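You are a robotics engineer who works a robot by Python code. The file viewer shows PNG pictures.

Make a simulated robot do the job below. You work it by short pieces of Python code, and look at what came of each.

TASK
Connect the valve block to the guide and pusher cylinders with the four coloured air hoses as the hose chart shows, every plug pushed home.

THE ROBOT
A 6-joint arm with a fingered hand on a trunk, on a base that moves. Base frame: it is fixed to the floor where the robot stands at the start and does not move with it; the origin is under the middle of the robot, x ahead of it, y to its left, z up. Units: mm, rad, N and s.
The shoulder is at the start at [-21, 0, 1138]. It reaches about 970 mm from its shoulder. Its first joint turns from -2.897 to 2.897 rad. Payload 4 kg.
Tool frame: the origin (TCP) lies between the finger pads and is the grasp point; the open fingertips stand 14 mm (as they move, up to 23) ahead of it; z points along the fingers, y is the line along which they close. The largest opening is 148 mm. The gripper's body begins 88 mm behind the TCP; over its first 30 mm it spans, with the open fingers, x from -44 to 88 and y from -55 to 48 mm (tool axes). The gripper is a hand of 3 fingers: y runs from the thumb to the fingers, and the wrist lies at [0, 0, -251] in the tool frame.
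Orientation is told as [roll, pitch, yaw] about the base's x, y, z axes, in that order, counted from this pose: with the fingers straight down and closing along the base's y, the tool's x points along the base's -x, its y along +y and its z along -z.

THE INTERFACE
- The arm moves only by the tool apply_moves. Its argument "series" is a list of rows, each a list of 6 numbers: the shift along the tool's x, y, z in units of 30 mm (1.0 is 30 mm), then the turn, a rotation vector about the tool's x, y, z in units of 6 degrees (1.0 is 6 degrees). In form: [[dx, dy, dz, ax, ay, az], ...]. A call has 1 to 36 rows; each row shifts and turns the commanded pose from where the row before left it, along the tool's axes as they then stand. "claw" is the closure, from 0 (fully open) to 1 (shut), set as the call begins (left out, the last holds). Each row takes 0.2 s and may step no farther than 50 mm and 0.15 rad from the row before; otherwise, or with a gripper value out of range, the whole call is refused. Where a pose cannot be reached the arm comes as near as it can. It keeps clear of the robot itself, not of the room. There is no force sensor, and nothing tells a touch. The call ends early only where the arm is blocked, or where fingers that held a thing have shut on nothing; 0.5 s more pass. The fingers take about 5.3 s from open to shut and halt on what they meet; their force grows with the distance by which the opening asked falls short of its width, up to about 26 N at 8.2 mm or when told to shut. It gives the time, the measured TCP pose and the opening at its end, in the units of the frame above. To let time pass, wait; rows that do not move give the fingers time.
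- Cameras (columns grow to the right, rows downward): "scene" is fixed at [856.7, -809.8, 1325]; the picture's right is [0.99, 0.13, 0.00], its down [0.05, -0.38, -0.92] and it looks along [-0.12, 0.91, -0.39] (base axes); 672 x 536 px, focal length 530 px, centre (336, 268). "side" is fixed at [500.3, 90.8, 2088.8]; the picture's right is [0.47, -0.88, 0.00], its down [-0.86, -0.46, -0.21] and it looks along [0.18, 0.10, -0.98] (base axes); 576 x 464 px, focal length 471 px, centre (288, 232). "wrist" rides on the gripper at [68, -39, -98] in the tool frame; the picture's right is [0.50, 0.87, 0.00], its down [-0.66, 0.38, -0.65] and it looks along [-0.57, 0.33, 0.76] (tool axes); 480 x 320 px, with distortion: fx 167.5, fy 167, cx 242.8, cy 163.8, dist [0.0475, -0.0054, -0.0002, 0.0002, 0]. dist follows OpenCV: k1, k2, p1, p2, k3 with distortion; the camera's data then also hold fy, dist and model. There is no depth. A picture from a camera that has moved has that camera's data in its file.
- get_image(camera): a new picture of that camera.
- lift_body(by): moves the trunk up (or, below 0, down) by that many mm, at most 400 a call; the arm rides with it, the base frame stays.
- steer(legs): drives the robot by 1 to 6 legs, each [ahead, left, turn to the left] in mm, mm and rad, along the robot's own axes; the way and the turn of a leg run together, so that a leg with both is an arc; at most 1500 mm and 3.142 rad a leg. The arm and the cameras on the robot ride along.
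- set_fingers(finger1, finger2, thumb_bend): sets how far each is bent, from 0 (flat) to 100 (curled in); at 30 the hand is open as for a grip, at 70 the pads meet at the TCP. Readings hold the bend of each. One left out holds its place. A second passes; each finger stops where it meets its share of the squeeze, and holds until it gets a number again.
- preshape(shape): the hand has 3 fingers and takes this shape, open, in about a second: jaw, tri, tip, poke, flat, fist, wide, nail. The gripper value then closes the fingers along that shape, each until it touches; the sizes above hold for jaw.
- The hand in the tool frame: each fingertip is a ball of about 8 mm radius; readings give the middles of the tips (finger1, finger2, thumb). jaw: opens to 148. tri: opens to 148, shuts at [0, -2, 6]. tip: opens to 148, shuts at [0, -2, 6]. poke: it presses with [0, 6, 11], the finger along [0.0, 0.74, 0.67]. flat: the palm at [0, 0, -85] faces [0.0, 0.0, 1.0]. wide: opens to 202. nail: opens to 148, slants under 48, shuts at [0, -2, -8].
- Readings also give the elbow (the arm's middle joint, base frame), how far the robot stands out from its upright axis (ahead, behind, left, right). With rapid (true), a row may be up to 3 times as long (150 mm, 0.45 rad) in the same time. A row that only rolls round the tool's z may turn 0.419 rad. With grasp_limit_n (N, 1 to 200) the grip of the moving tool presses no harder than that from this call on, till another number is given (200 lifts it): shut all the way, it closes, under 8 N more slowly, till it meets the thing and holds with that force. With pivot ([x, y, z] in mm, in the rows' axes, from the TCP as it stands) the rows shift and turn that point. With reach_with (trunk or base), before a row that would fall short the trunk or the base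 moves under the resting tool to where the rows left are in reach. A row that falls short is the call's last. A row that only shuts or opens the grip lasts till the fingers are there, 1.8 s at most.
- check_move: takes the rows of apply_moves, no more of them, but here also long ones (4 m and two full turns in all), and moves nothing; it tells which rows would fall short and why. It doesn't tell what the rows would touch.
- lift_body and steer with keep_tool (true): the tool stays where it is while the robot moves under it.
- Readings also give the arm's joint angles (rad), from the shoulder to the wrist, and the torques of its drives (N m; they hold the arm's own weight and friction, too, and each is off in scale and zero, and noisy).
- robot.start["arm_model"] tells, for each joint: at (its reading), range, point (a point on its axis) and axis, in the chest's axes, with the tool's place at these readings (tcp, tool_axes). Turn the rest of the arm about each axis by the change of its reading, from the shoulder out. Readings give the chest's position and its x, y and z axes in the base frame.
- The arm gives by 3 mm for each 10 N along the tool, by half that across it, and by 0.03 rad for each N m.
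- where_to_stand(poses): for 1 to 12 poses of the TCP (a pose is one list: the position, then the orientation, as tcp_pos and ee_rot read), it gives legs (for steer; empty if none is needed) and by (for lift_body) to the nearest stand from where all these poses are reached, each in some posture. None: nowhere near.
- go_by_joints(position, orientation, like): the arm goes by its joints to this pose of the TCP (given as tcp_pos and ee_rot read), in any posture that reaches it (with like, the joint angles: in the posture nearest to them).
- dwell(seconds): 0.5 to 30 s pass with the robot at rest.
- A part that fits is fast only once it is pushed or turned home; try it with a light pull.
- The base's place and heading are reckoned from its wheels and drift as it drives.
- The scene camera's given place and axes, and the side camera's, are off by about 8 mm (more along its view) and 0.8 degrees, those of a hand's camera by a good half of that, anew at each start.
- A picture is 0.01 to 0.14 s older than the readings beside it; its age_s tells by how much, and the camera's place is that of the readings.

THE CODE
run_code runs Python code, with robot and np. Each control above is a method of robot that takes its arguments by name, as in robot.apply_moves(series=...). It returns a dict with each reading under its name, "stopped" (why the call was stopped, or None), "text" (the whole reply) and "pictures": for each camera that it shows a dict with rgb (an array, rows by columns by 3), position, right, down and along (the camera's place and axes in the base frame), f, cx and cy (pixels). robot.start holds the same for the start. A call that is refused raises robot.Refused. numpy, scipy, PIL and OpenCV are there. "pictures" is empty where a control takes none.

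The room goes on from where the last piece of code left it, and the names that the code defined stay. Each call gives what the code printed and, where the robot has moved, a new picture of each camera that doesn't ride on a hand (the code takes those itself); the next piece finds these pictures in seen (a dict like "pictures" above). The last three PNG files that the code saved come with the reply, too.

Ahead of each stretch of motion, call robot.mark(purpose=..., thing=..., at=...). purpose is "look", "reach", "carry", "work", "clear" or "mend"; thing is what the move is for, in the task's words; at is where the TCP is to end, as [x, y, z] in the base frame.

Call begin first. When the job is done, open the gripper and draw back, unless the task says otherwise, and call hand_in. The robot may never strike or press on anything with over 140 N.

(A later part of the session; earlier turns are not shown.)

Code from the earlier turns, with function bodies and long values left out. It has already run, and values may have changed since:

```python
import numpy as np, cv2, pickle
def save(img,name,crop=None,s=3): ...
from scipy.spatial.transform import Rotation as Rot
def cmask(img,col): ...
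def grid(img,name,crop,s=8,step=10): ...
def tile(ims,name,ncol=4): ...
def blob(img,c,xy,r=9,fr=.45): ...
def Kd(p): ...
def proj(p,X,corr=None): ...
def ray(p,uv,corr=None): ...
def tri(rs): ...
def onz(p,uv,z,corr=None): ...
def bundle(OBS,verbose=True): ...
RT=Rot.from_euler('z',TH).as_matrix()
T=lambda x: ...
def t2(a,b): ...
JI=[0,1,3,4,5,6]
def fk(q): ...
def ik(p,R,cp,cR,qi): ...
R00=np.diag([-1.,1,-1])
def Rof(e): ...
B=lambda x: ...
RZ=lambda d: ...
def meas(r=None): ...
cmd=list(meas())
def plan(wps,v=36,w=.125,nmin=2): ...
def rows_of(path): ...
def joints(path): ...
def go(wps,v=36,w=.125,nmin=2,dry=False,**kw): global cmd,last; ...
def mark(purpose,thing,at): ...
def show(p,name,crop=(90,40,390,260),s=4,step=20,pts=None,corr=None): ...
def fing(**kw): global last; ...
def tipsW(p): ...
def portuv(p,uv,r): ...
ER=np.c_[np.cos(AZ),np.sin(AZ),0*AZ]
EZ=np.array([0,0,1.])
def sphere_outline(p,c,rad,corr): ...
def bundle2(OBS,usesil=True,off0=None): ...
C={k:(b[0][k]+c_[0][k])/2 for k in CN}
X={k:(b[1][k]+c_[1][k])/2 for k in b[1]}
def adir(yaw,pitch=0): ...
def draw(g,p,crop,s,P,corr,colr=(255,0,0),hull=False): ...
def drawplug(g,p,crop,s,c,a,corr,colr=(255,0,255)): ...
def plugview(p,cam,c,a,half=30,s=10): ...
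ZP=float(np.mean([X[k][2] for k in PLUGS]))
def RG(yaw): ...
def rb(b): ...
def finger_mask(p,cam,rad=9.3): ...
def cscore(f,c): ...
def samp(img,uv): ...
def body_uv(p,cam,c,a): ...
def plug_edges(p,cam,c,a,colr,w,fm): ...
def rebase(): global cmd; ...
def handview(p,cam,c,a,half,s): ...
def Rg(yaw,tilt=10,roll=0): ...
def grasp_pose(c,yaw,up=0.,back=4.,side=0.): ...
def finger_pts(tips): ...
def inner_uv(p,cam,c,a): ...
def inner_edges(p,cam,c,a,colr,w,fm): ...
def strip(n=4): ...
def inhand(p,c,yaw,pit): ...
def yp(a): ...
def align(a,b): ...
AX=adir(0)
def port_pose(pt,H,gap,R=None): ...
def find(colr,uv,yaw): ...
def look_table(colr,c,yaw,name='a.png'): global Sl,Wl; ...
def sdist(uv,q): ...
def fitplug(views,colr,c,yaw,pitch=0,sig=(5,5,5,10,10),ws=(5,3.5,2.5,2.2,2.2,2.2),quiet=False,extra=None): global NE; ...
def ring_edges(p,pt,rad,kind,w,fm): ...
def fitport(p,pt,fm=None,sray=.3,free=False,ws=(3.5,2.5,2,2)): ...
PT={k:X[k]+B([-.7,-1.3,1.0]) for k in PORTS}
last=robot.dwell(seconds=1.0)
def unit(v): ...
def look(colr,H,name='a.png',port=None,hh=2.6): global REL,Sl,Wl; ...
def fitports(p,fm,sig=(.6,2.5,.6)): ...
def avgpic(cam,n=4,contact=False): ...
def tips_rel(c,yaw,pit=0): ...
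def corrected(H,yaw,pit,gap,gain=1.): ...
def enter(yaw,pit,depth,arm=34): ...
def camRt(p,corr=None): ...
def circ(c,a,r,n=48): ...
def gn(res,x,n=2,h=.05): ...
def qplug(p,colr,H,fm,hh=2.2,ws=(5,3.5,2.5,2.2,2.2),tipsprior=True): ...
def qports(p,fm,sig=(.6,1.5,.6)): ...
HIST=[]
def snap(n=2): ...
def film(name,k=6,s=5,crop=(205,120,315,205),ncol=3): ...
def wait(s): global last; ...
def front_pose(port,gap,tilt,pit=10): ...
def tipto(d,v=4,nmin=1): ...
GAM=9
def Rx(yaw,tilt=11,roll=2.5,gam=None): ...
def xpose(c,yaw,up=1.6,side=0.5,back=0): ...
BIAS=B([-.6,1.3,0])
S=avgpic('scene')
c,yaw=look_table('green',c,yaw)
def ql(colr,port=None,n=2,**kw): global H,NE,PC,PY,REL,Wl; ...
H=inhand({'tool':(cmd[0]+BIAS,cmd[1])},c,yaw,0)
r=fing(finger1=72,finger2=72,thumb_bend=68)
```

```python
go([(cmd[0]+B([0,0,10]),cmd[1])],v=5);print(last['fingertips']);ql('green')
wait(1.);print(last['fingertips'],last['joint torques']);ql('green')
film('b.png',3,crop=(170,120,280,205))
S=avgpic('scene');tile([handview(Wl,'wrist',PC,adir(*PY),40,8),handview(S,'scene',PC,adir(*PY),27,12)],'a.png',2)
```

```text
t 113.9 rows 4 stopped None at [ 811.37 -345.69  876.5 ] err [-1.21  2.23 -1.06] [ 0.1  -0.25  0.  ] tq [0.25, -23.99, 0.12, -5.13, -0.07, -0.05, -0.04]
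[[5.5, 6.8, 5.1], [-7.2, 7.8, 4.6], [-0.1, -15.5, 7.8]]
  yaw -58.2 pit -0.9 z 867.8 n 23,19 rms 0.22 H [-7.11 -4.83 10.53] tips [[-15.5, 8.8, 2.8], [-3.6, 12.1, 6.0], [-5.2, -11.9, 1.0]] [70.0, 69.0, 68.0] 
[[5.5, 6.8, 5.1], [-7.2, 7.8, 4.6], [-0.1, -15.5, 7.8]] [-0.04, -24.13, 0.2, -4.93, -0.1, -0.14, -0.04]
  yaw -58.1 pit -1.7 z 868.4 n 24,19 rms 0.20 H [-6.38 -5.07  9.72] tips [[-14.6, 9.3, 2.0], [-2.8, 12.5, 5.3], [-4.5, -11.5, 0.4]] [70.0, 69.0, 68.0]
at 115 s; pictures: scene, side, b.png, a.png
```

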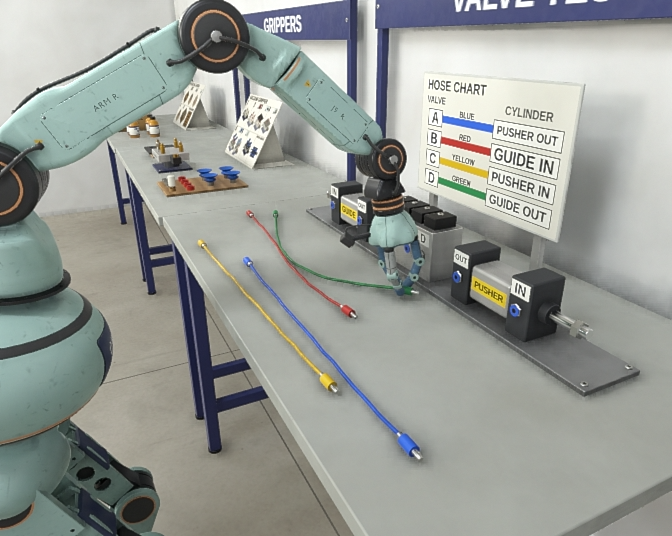

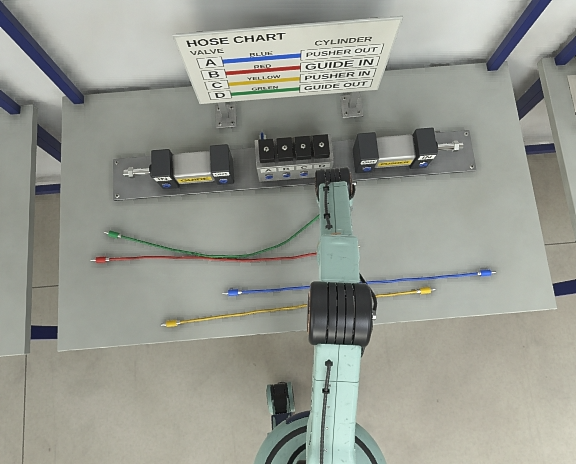

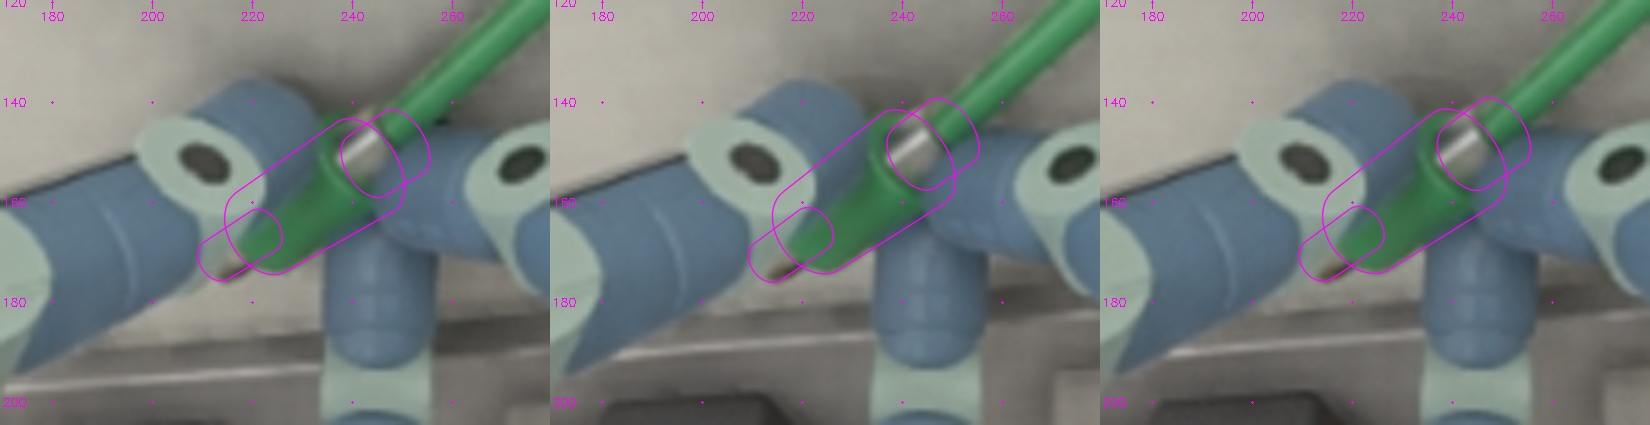

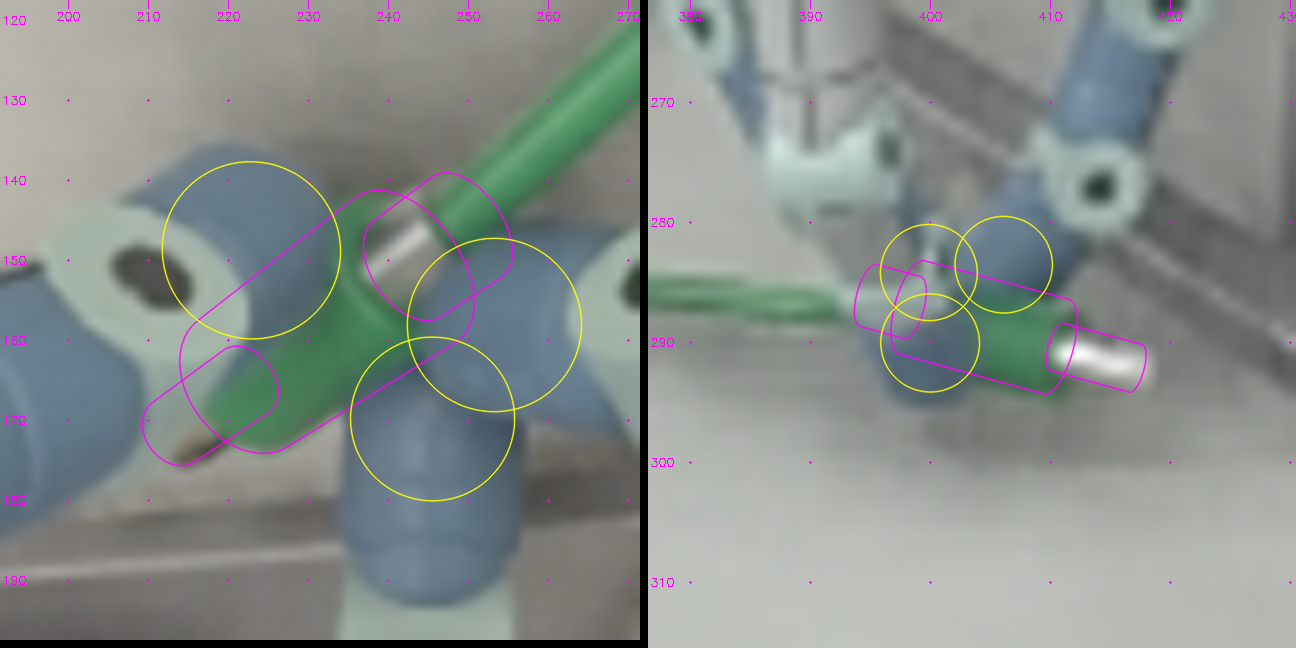

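```python
def two(colr,name=None,sig=(3,3,3,8,8)):
    global Wl,Sl,H,PC,PY
    Wl=avgpic('wrist',3);Sl=avgpic('scene',3);Sl['tool']=Wl['tool'];P,R=Wl['tool']
    c,yaw,pit,ims=fitplug([(Wl,'wrist'),(Sl,'scene')],colr,P+R@H[0],*yp(R@H[1]),sig,ws=(3.5,2.5,2.2,2.2))
    H=inhand(Wl,c,yaw,pit);PC=c;PY=(yaw,pit);print('H',H[0],H[1]*100,tips_rel(c,yaw,pit).round(1).tolist())
    if name:tile(ims,name,2)
two('green','a.png');H0=H
def port_pose(pt,H,gap,R=None):
    R=Rx(0) if R is None else R
    R=align(R@H[1],AX)@R
    return pt-AX*(27+gap)-R@H[0]-BIAS,R
tg=port_pose(PT['D'],H,9)
mark('carry','green hose plug to valve port D',tg[0])
go([(B([805,-330,915]),Rx(-38)),(tg[0]+B([-18,-2,0]),Rx(-8)),tg],v=18,w=.10)
print(last['fingertips']);ql('green','D')
wait(1.);print(last['fingertips']);ql('green','D')
film('b.png',3,crop=(170,120,280,205))
S=avgpic('scene');tile([handview(Wl,'wrist',PC,adir(*PY),40,8),handview(S,'scene',PC,adir(*PY),27,12)],'c.png',2)
```

```text
plug [ 814.14 -355.87  867.91  -58.61   -1.38] n [24, 6] 20 rms px 0.29 sig [1.12 0.63 0.98 0.79 1.14]
H [-6.91 -4.82 10.37] [-95.71 -19.84  21.12] [[-15.3, 8.7, 2.6], [-3.4, 12.1, 5.8], [-4.9, -11.9, 0.9]]
t 118.0 rows 13 stopped None at [ 830.11 -308.96  920.6 ] err [-0.24  0.76 -0.79] [-0.21 -0.22  0.14] tq [0.47, -23.07, 0.12, -5.56, 0.09, -0.15, -0.02]
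[[5.5, 6.8, 5.1], [-7.2, 7.8, 4.6], [-0.1, -15.5, 7.8]]
  yaw -1.8 pit 2.0 z 910.9 n 23,20 rms 0.15 H [-8.34 -4.6  11.93] tips [[-17.1, 7.6, 4.3], [-5.3, 11.4, 7.2], [-6.1, -12.7, 2.4]] [70.0, 69.0, 68.0] REL [-7.97 -1.71  0.21] shift [ 0.79  1.06 -1.11] n164
[[5.5, 6.8, 5.1], [-7.2, 7.8, 4.6], [-0.1, -15.5, 7.8]]
  yaw -1.9 pit 2.0 z 910.7 n 23,20 rms 0.15 H [-8.29 -4.59 11.89] tips [[-17.0, 7.6, 4.3], [-5.2, 11.4, 7.2], [-6.0, -12.7, 2.3]] [70.0, 69.0, 68.0] REL [-8.01 -1.89 -0.09] shift [ 0.78  1.11 -0.95] n176
at 119 s; pictures: scene, side, a.png, b.png, c.png
```

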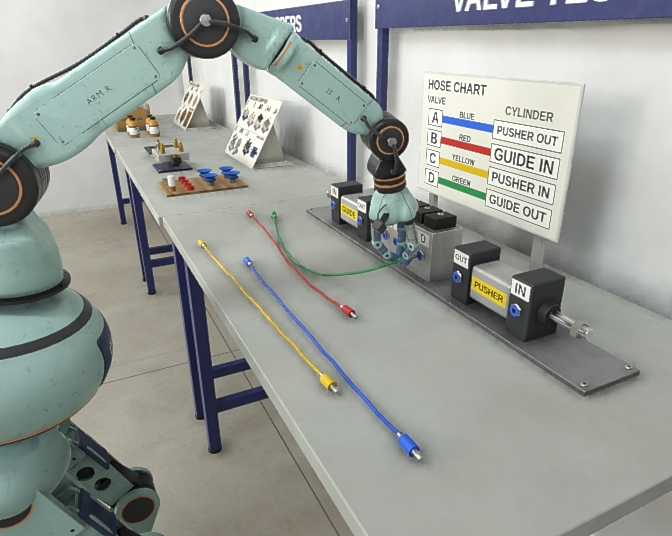

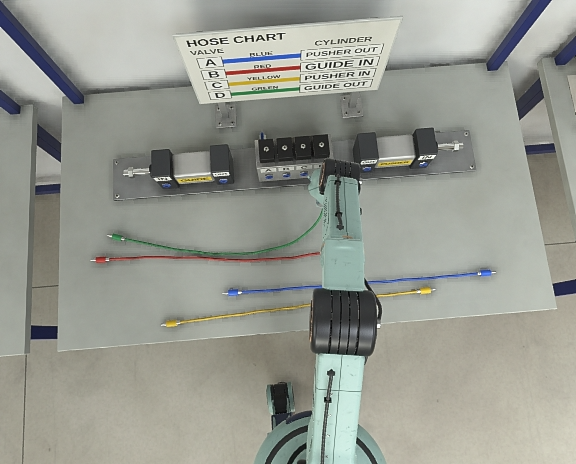

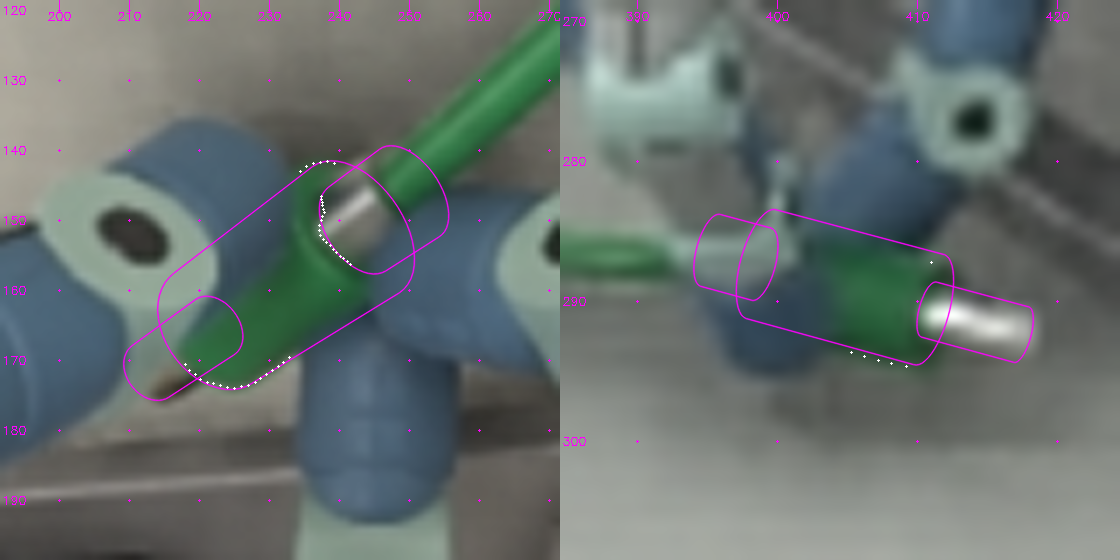

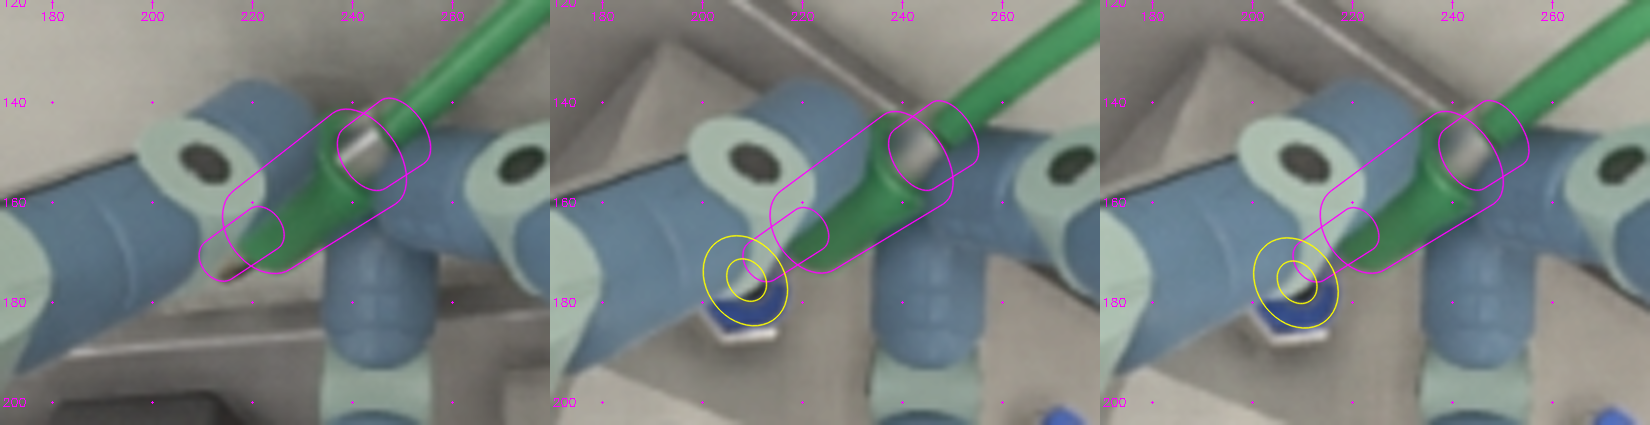

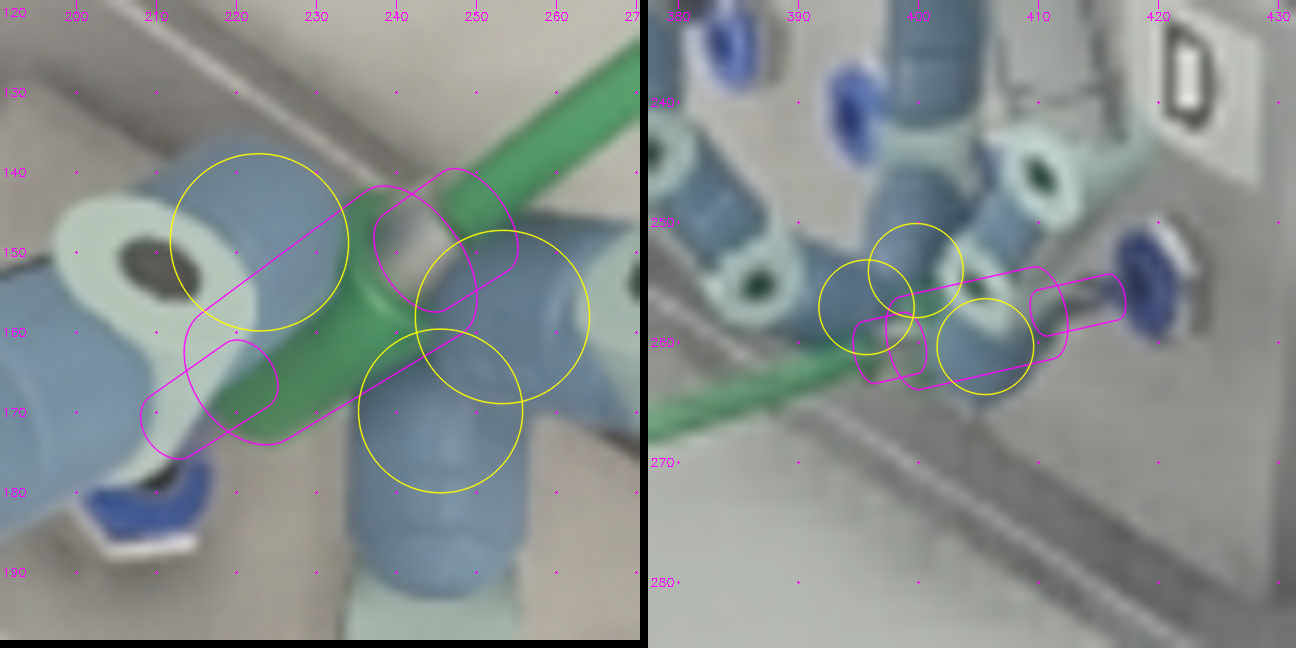

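```python
CR=(175,125,275,205)
go([corrected(H,*PY,2.5,.5)],v=5,nmin=2);ql('green','D')
film('b.png',1,9,CR,1)
S=avgpic('scene');tile([handview(S,'scene',PC+AX*20,adir(*PY),20,16),grid(S['rgb'],None,(400,240,435,275),18)],'c.png',2)
```

```text
t 119.9 rows 3 stopped None at [ 835.87 -308.19  922.  ] err [-0.1   0.28 -0.15] [ 0.09 -0.17 -0.2 ] tq [0.53, -24.66, 0.25, -5.42, 0.0, -0.26, -0.03]
  yaw -0.7 pit -0.6 z 913.8 n 24,19 rms 0.13 H [-6.39 -5.29  9.76] tips [[-15.0, 8.9, 2.2], [-3.2, 12.6, 5.4], [-4.1, -11.4, 0.5]] [70.0, 69.0, 68.0] REL [-5.08 -1.32  1.15] shift [ 1.04  1.04 -0.35] n148
at 120 s; pictures: scene, side, b.png, c.png
```

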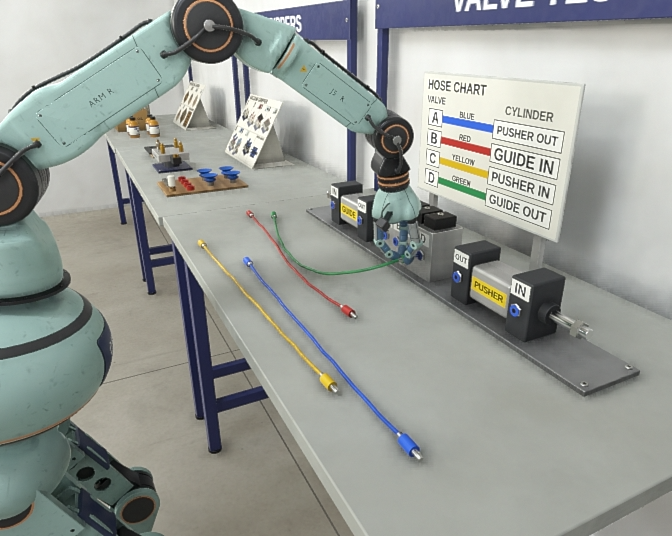

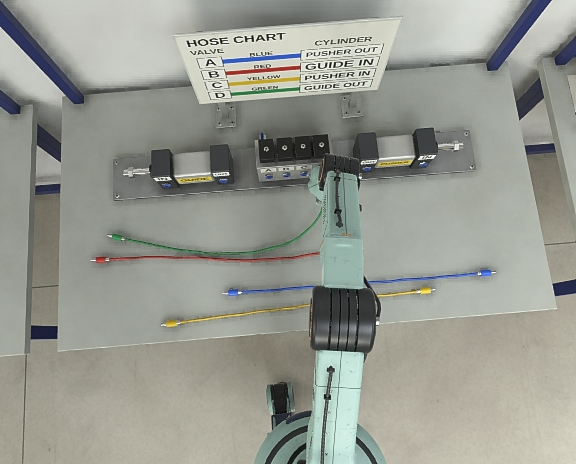

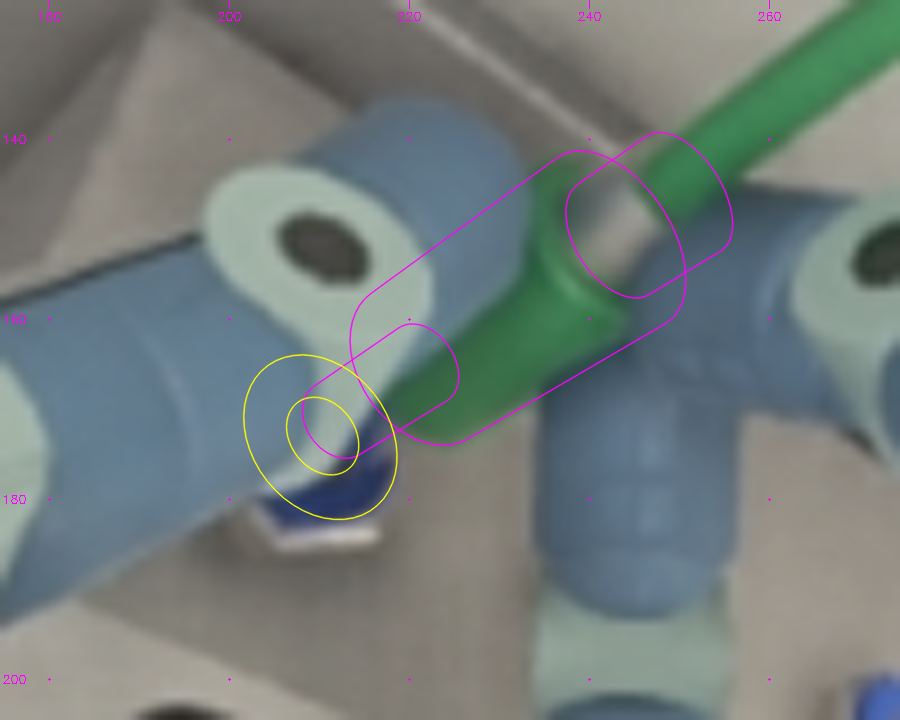

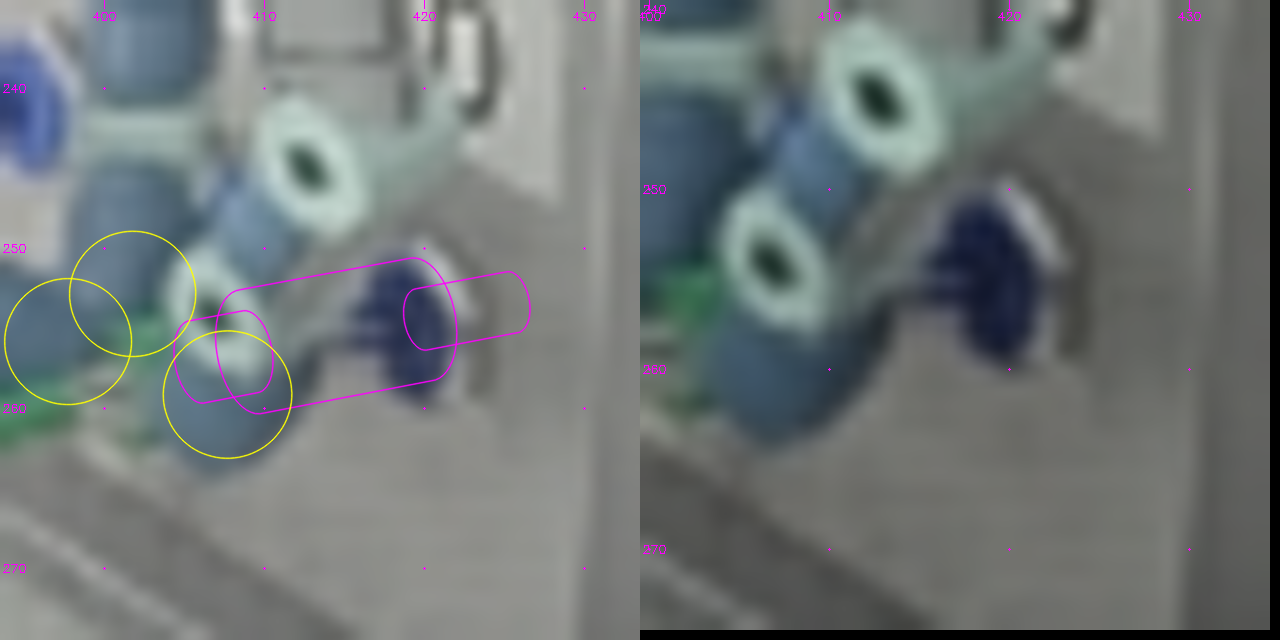

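```python
mark('work','green hose plug into valve port D',cmd[0]+B([17.5,.4,-.35]))
p0=cmd[0]+B([3.5,.4,-.35])
go([(p0+B([-1,0,0]),cmd[1]),(p0+B([6,0,0]),cmd[1])],v=2.5);print(last['fingertips']);ql('green','D')
film('b.png',2,7,CR,2)
S=avgpic('scene');grid(S['rgb'],'c.png',(380,215,445,275),12);
```

```text
t 121.4 rows 6 stopped None at [ 838.9  -308.49  922.6 ] err [-6.57 -0.42  0.8 ] [ 0.13  0.43 -0.34] tq [-2.1, -27.42, 0.26, -10.24, 1.05, -5.13, -0.02]
[[8.3, 7.1, 5.5], [-5.7, 7.7, 5.2], [-0.1, -15.5, 7.8]]
  yaw 1.7 pit 0.8 z 911.8 n 24,22 rms 0.10 H [-7.24 -4.41 11.99] tips [[-18.3, 8.3, 3.8], [-4.9, 11.3, 6.6], [-5.6, -12.4, 2.6]] [69.0, 70.0, 68.0] REL [-0.45  0.49  0.12] shift [ 0.66  0.91 -0.67] n153
at 121 s; pictures: scene, side, b.png, c.png
```

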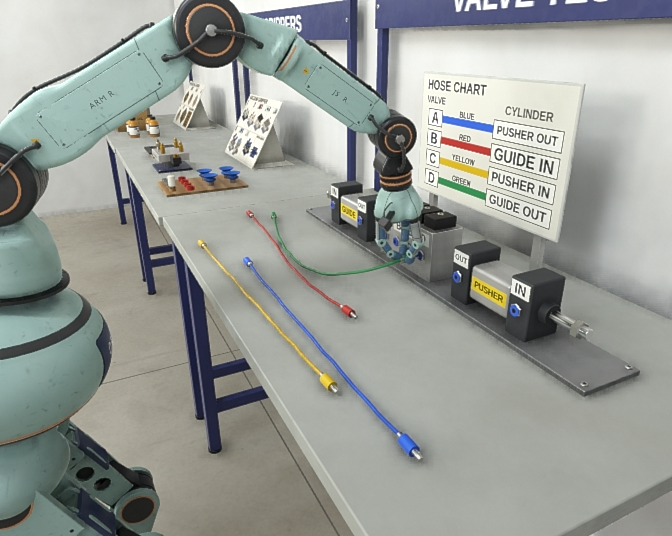

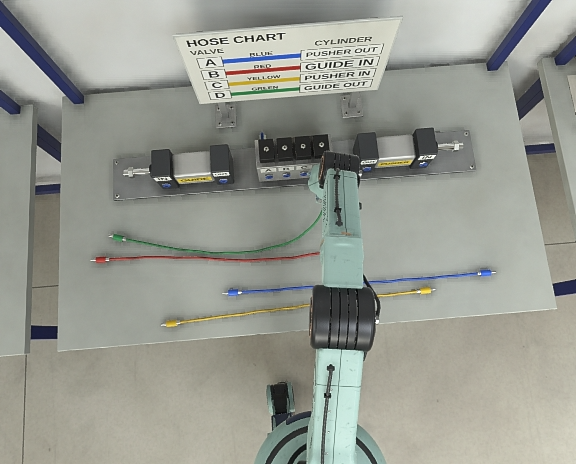

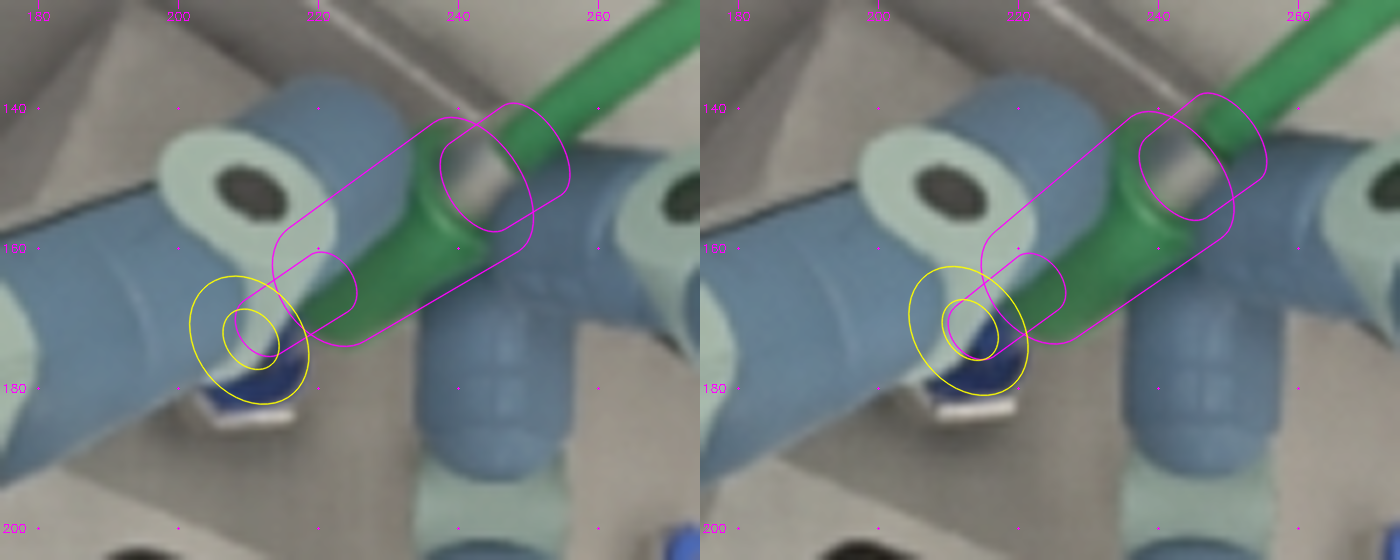

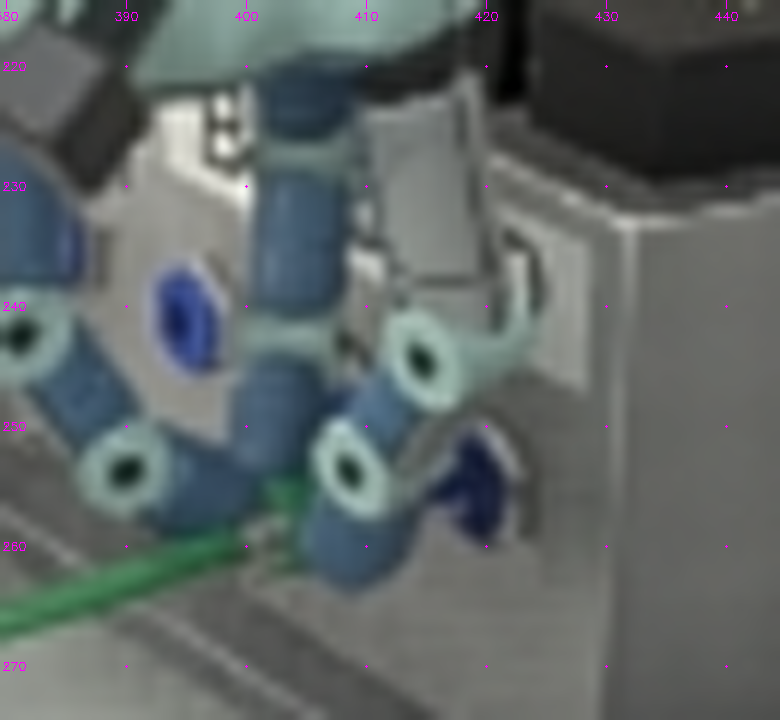

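```python
go([(p0+B([-.3,0,0]),cmd[1])],v=4);print(last['fingertips']);ql('green','D')
def enh(p,crop,s,g=.5,lo=0,hi=200):
    return grid(np.clip(255*(np.clip((p['rgb'].astype(float)-lo)/(hi-lo),0,1))**g,0,255).astype(np.uint8),None,crop,s,5)
W=avgpic('wrist',10);S=avgpic('scene',10)
crop=(198,158,230,190);g=enh(W,crop,22,.6,10,150);g2=g.copy();_,c_,a_,pt=HIST[-1];drawplug(g2,Wl,crop,22,c_,a_,C['wrist'])
for rr in(8.9,4.2):draw(g2,Wl,crop,22,circ(pt,AX,rr),C['wrist'],(255,255,0))
crop=(406,245,428,267);g3=enh(S,crop,32,.6,10,150);g4=g3.copy()
for rr in(8.9,4.2):draw(g4,S,crop,32,circ(X['D'],AX,rr),C['scene'],(255,255,0))
drawplug(g4,S,crop,32,X['D']-27*AX,AX,C['scene'])
tile([g,g2,g3,g4],'a.png',2)
```

```text
t 122.3 rows 4 stopped None at [ 838.43 -308.3   921.2 ] err [-0.75 -0.23 -0.6 ] [ 0.06 -0.05 -0.26] tq [-0.43, -25.24, 0.1, -6.57, 0.52, -1.44, -0.13]
[[6.6, 7.3, 4.7], [-6.8, 7.4, 5.3], [-0.1, -15.5, 7.8]]
  yaw 0.5 pit 0.8 z 911.6 n 22,21 rms 0.07 H [-7.31 -4.81 11.61] tips [[-17.1, 8.8, 4.4], [-4.1, 11.5, 6.3], [-5.5, -12.1, 2.2]] [69.0, 70.0, 68.0] REL [-0.04  1.01  0.03] shift [ 0.34  0.34 -0.77] n86
at 122 s; pictures: scene, side, a.png
```

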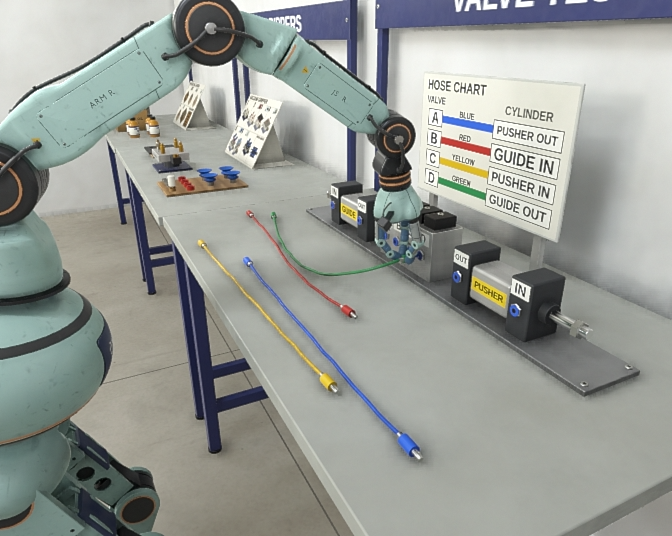

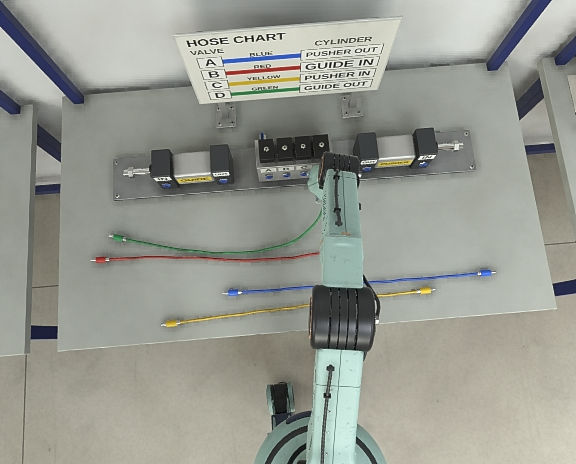

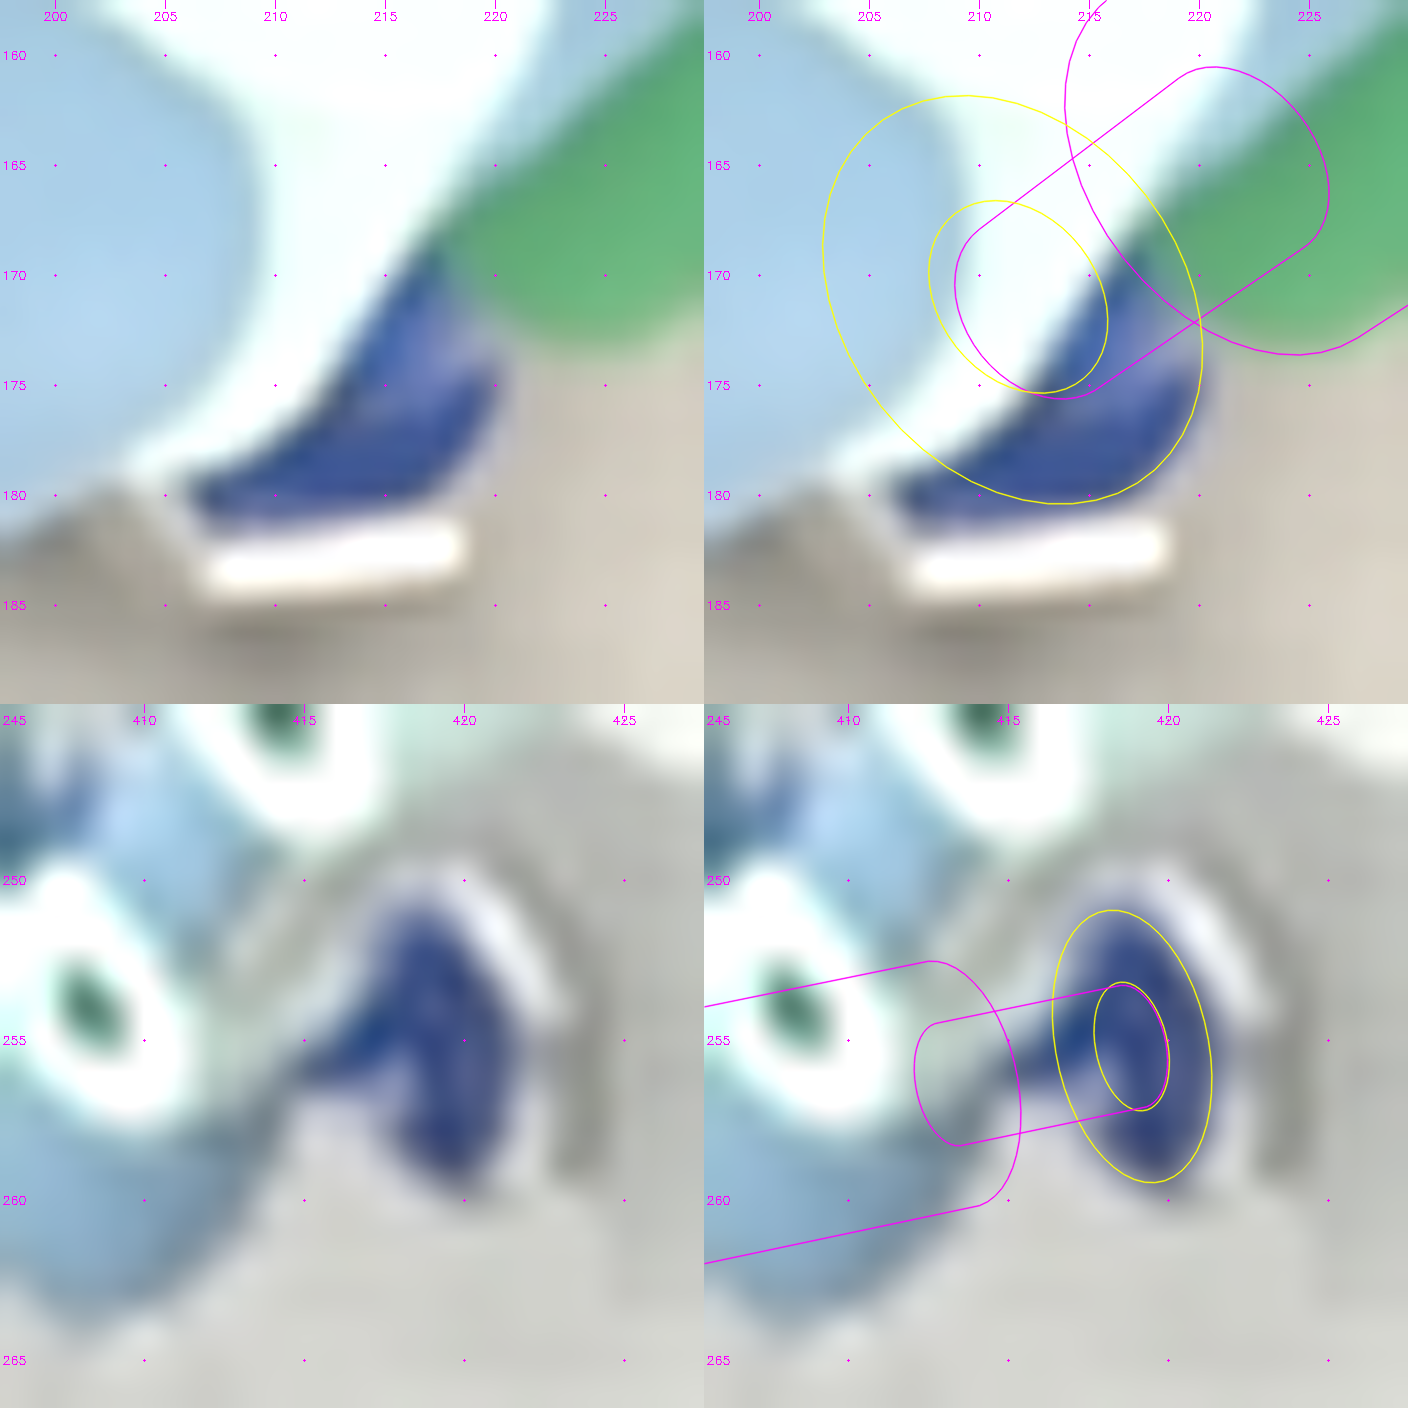

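```python
go([(p0+B([-.6,-1.7,-.2]),cmd[1])],v=.8);ql('green','D')
```

```text
t 123.3 rows 4 stopped None at [ 838.12 -308.22  920.8 ] err [-0.75  1.55 -0.8 ] [ 0.08 -0.11  0.03] tq [0.85, -24.38, 0.17, -6.46, 0.2, -1.04, -0.05]
  yaw 1.8 pit 0.5 z 911.3 n 25,22 rms 0.13 H [-7.52 -4.81 11.67] tips [[-17.2, 9.1, 4.3], [-5.5, 11.7, 6.5], [-5.9, -12.0, 2.2]] [70.0, 70.0, 68.0] REL [-0.06  0.93 -0.13] shift [ 0.04  0.49 -1.1 ] n82
at 123 s; pictures: scene, side
```

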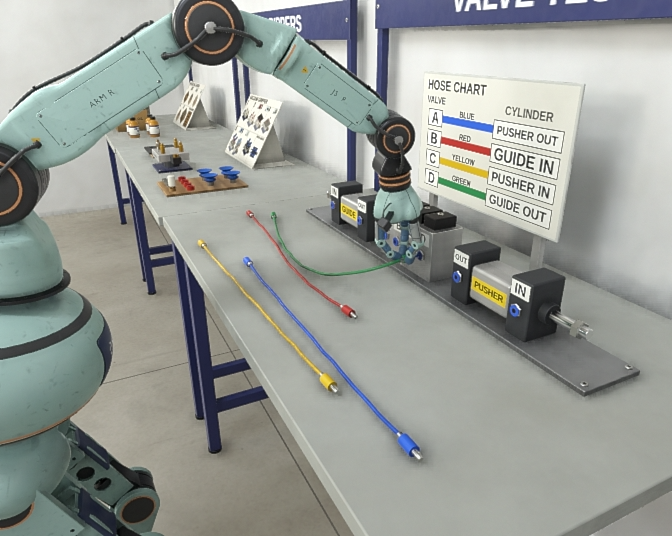

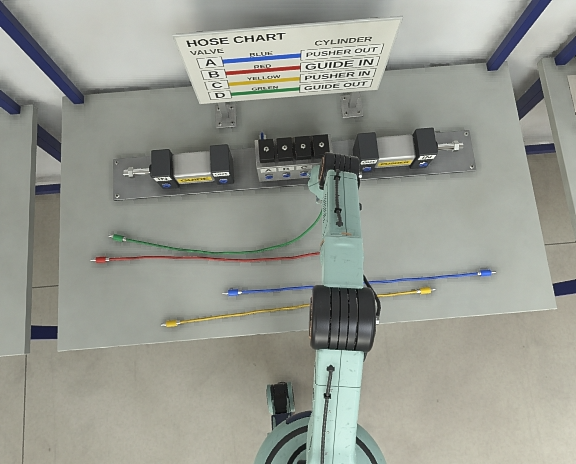

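```python
go([(p0+B([-2.6,-1.4,-.2]),cmd[1])],v=3,nmin=1);ql('green','D')
def closeup(port,name='a.png'):
    W=avgpic('wrist',6);S=avgpic('scene',6);_,c_,a_,pt=HIST[-1]
    u,v=proj(Wl,pt,C['wrist']).round().astype(int);crop=(u-14,v-14,u+18,v+18) if u<242 else (u-18,v-14,u+14,v+18)
    g=enh(W,crop,16,.6,10,170);g2=g.copy();drawplug(g2,Wl,crop,16,c_,a_,C['wrist'])
    for rr in(8.9,4.2):draw(g2,Wl,crop,16,circ(pt,AX,rr),C['wrist'],(255,255,0))
    u,v=proj(S,X[port],C['scene']).round().astype(int);crop=(u-20,v-16,u+12,v+16);g3=enh(S,crop,16,.6,10,170)
    draw(g3,S,crop,16,circ(X[port],AX,8.9),C['scene'],(255,255,0))
    tile([g,g2,g3],name,3)
closeup('D')
```

```text
t 123.9 rows 2 stopped None at [ 836.38 -309.24  922.  ] err [-0.49  0.23  0.4 ] [ 0.11 -0.28 -0.2 ] tq [0.46, -24.28, 0.12, -5.16, 0.05, -0.27, -0.07]
  yaw 0.9 pit 1.1 z 912.0 n 22,22 rms 0.10 H [-7.62 -5.05 11.5 ] tips [[-17.4, 9.0, 4.2], [-4.6, 11.0, 6.6], [-5.9, -11.9, 2.1]] [70.0, 70.0, 68.0] REL [-1.62 -0.82  0.47] shift [ 0.06  1.02 -0.63] n157
at 124 s; pictures: scene, side, a.png
```

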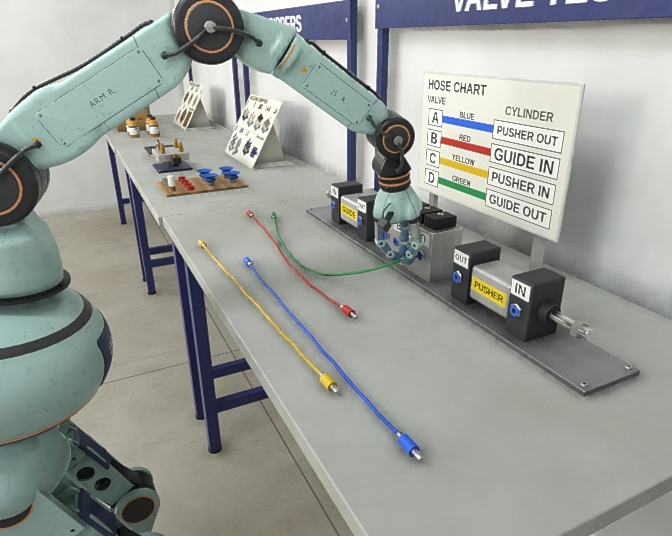

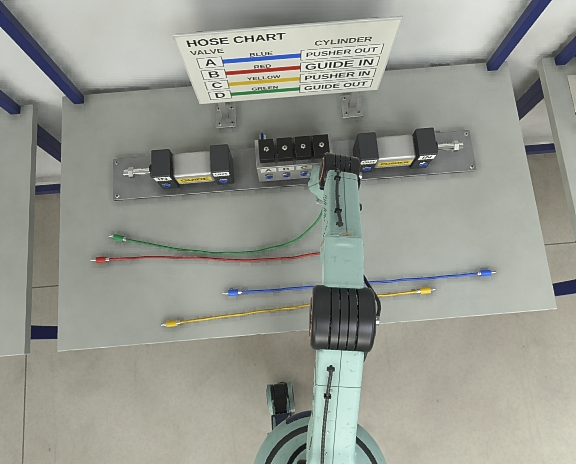

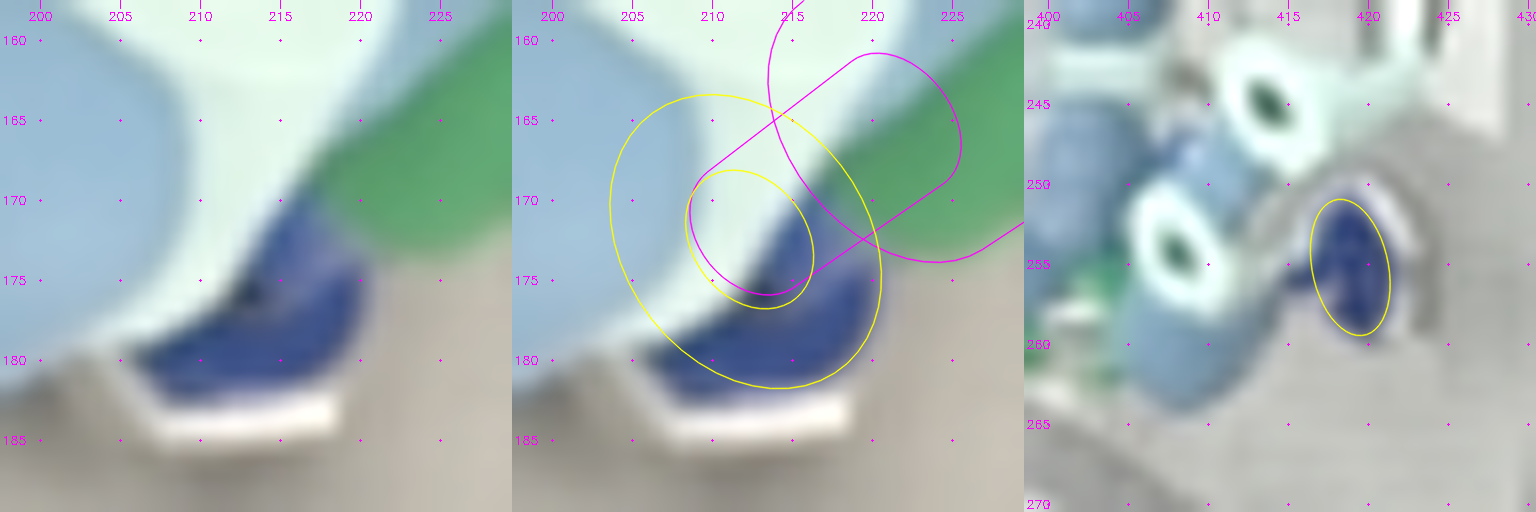

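```python
go([(p0+B([-1.6,-1.0,-.7]),cmd[1]),(p0+B([1.5,-1.0,-.7]),cmd[1])],v=1.5);ql('green','D');closeup('D')
```

```text
t 125.2 rows 5 stopped None at [ 841.21 -309.16  922.2 ] err [ 0.24 -0.09  1.1 ] [ 0.15 -0.21 -0.3 ] tq [-1.12, -24.5, 0.08, -6.0, 0.33, -0.69, -0.09]
  yaw -1.6 pit 1.8 z 911.6 n 23,24 rms 0.09 H [-8.04 -5.54 11.89] tips [[-18.1, 8.6, 5.1], [-5.6, 11.2, 7.0], [-5.9, -11.7, 2.4]] [70.0, 70.0, 68.0] REL [ 2.32 -2.47  0.53] shift [ 0.89  1.31 -0.82] n153
at 125 s; pictures: scene, side, a.png
```

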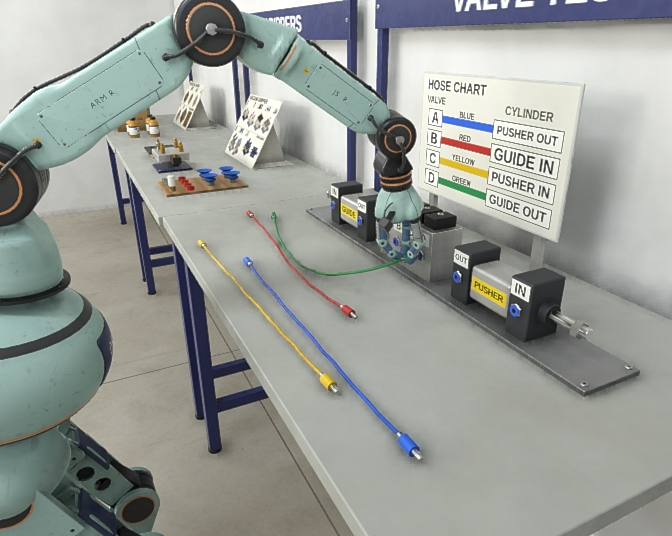

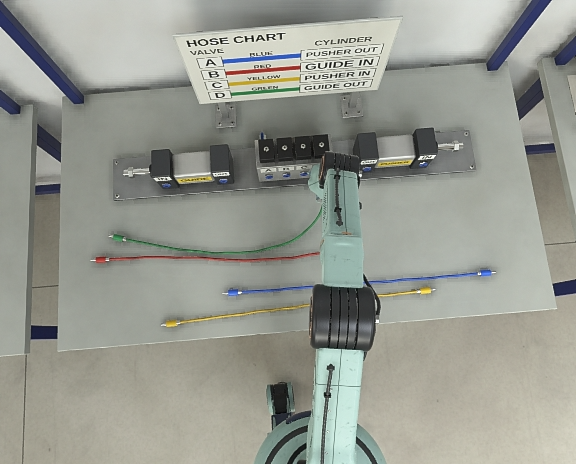

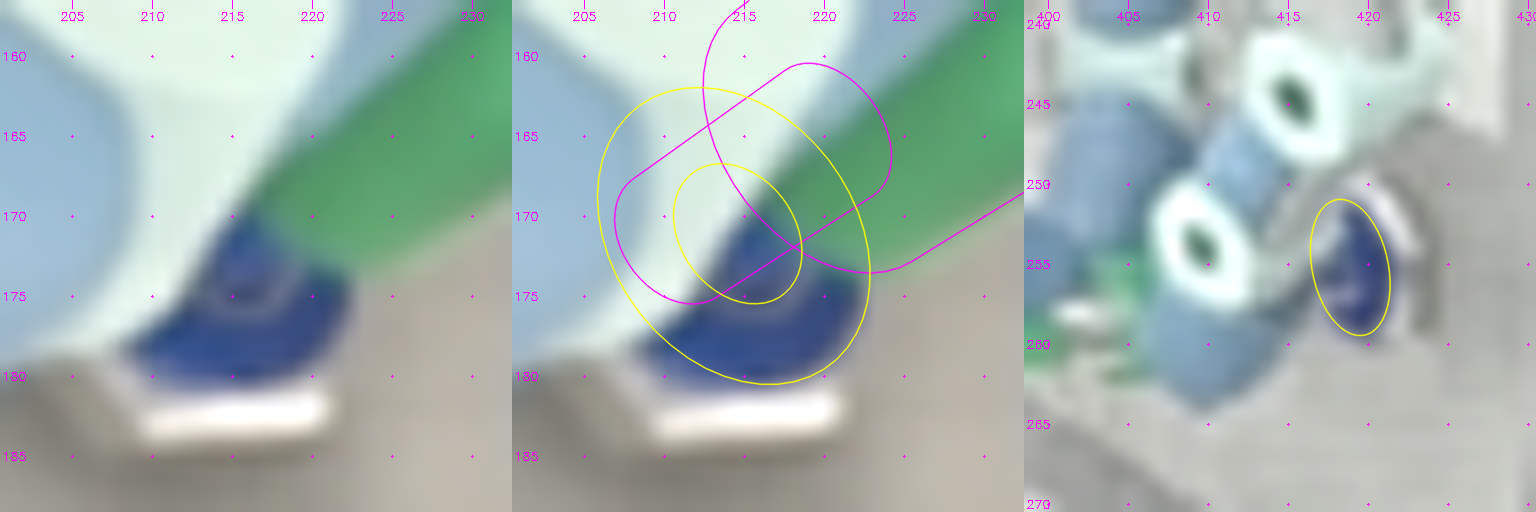

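```python
def force(r=None):
    r=r or last;q=np.array(r['joint angles']);cR=np.array(r['chest axes']).T
    p,_=fk(q);J=[]
    for i in JI:
        d=q.copy();d[i]+=1e-4;J.append(T(cR@(fk(d)[0]-p))/1e-4/1000)
    w=1/np.array([.35,.6,.25,.1,.13,.06]);dt=(np.array(r['joint torques'])-TQ0)[JI]
    return np.linalg.lstsq(np.array(J)*w[:,None],dt*w,rcond=None)[0].round(1)
TQ0=np.array([.45,-24.4,.15,-5.35,.05,-.23,-.04])
go([(p0+B([4,-2.2,-.5]),cmd[1]),(p0+B([9,-2.2,-.5]),cmd[1])],v=3);print('F',force());ql('green','D')
go([(p0+B([15,-2.2,-.5]),cmd[1])],v=3);print('F',force(),last['fingertips']);ql('green','D');closeup('D')
S=avgpic('scene');grid(S['rgb'],'c.png',(380,205,450,275),12);
```

```text
t 126.5 rows 5 stopped None at [ 845.37 -309.38  922.6 ] err [-3.1   0.89  1.3 ] [ 0.22  0.04 -0.17] tq [-0.54, -25.55, 0.35, -7.09, 0.36, -1.95, -0.07]
F [ 7.1  0.5 -2. ]
  yaw -1.9 pit 2.2 z 912.7 n 23,23 rms 0.10 H [-7.83 -5.67 11.44] tips [[-19.0, 8.2, 4.3], [-5.3, 11.4, 6.6], [-5.6, -11.6, 2.1]] [70.0, 70.0, 68.0] REL [ 7.08 -3.08  1.35] shift [ 0.69  0.63 -0.31] n175
t 127.7 rows 4 stopped None at [ 850.26 -310.3   924.  ] err [-4.21 -0.03  2.7 ] [ 0.14  0.14 -0.29] tq [0.37, -26.14, 0.39, -8.66, 0.19, -4.02, -0.13]
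F [15.1 -1.8 -5.5] [[7.7, 7.5, 5.5], [-6.2, 8.1, 5.2], [0.2, -17.3, 7.9]]
  yaw -1.0 pit 3.0 z 913.5 n 27,23 rms 0.18 H [-7.72 -4.73 12.03] tips [[-18.5, 8.1, 4.5], [-5.3, 11.7, 6.9], [-5.4, -14.2, 2.6]] [68.0, 70.0, 67.0] REL [10.43 -1.66  0.96] shift [1.87 0.16 1.25] n147
at 128 s; pictures: scene, side, a.png, c.png
```

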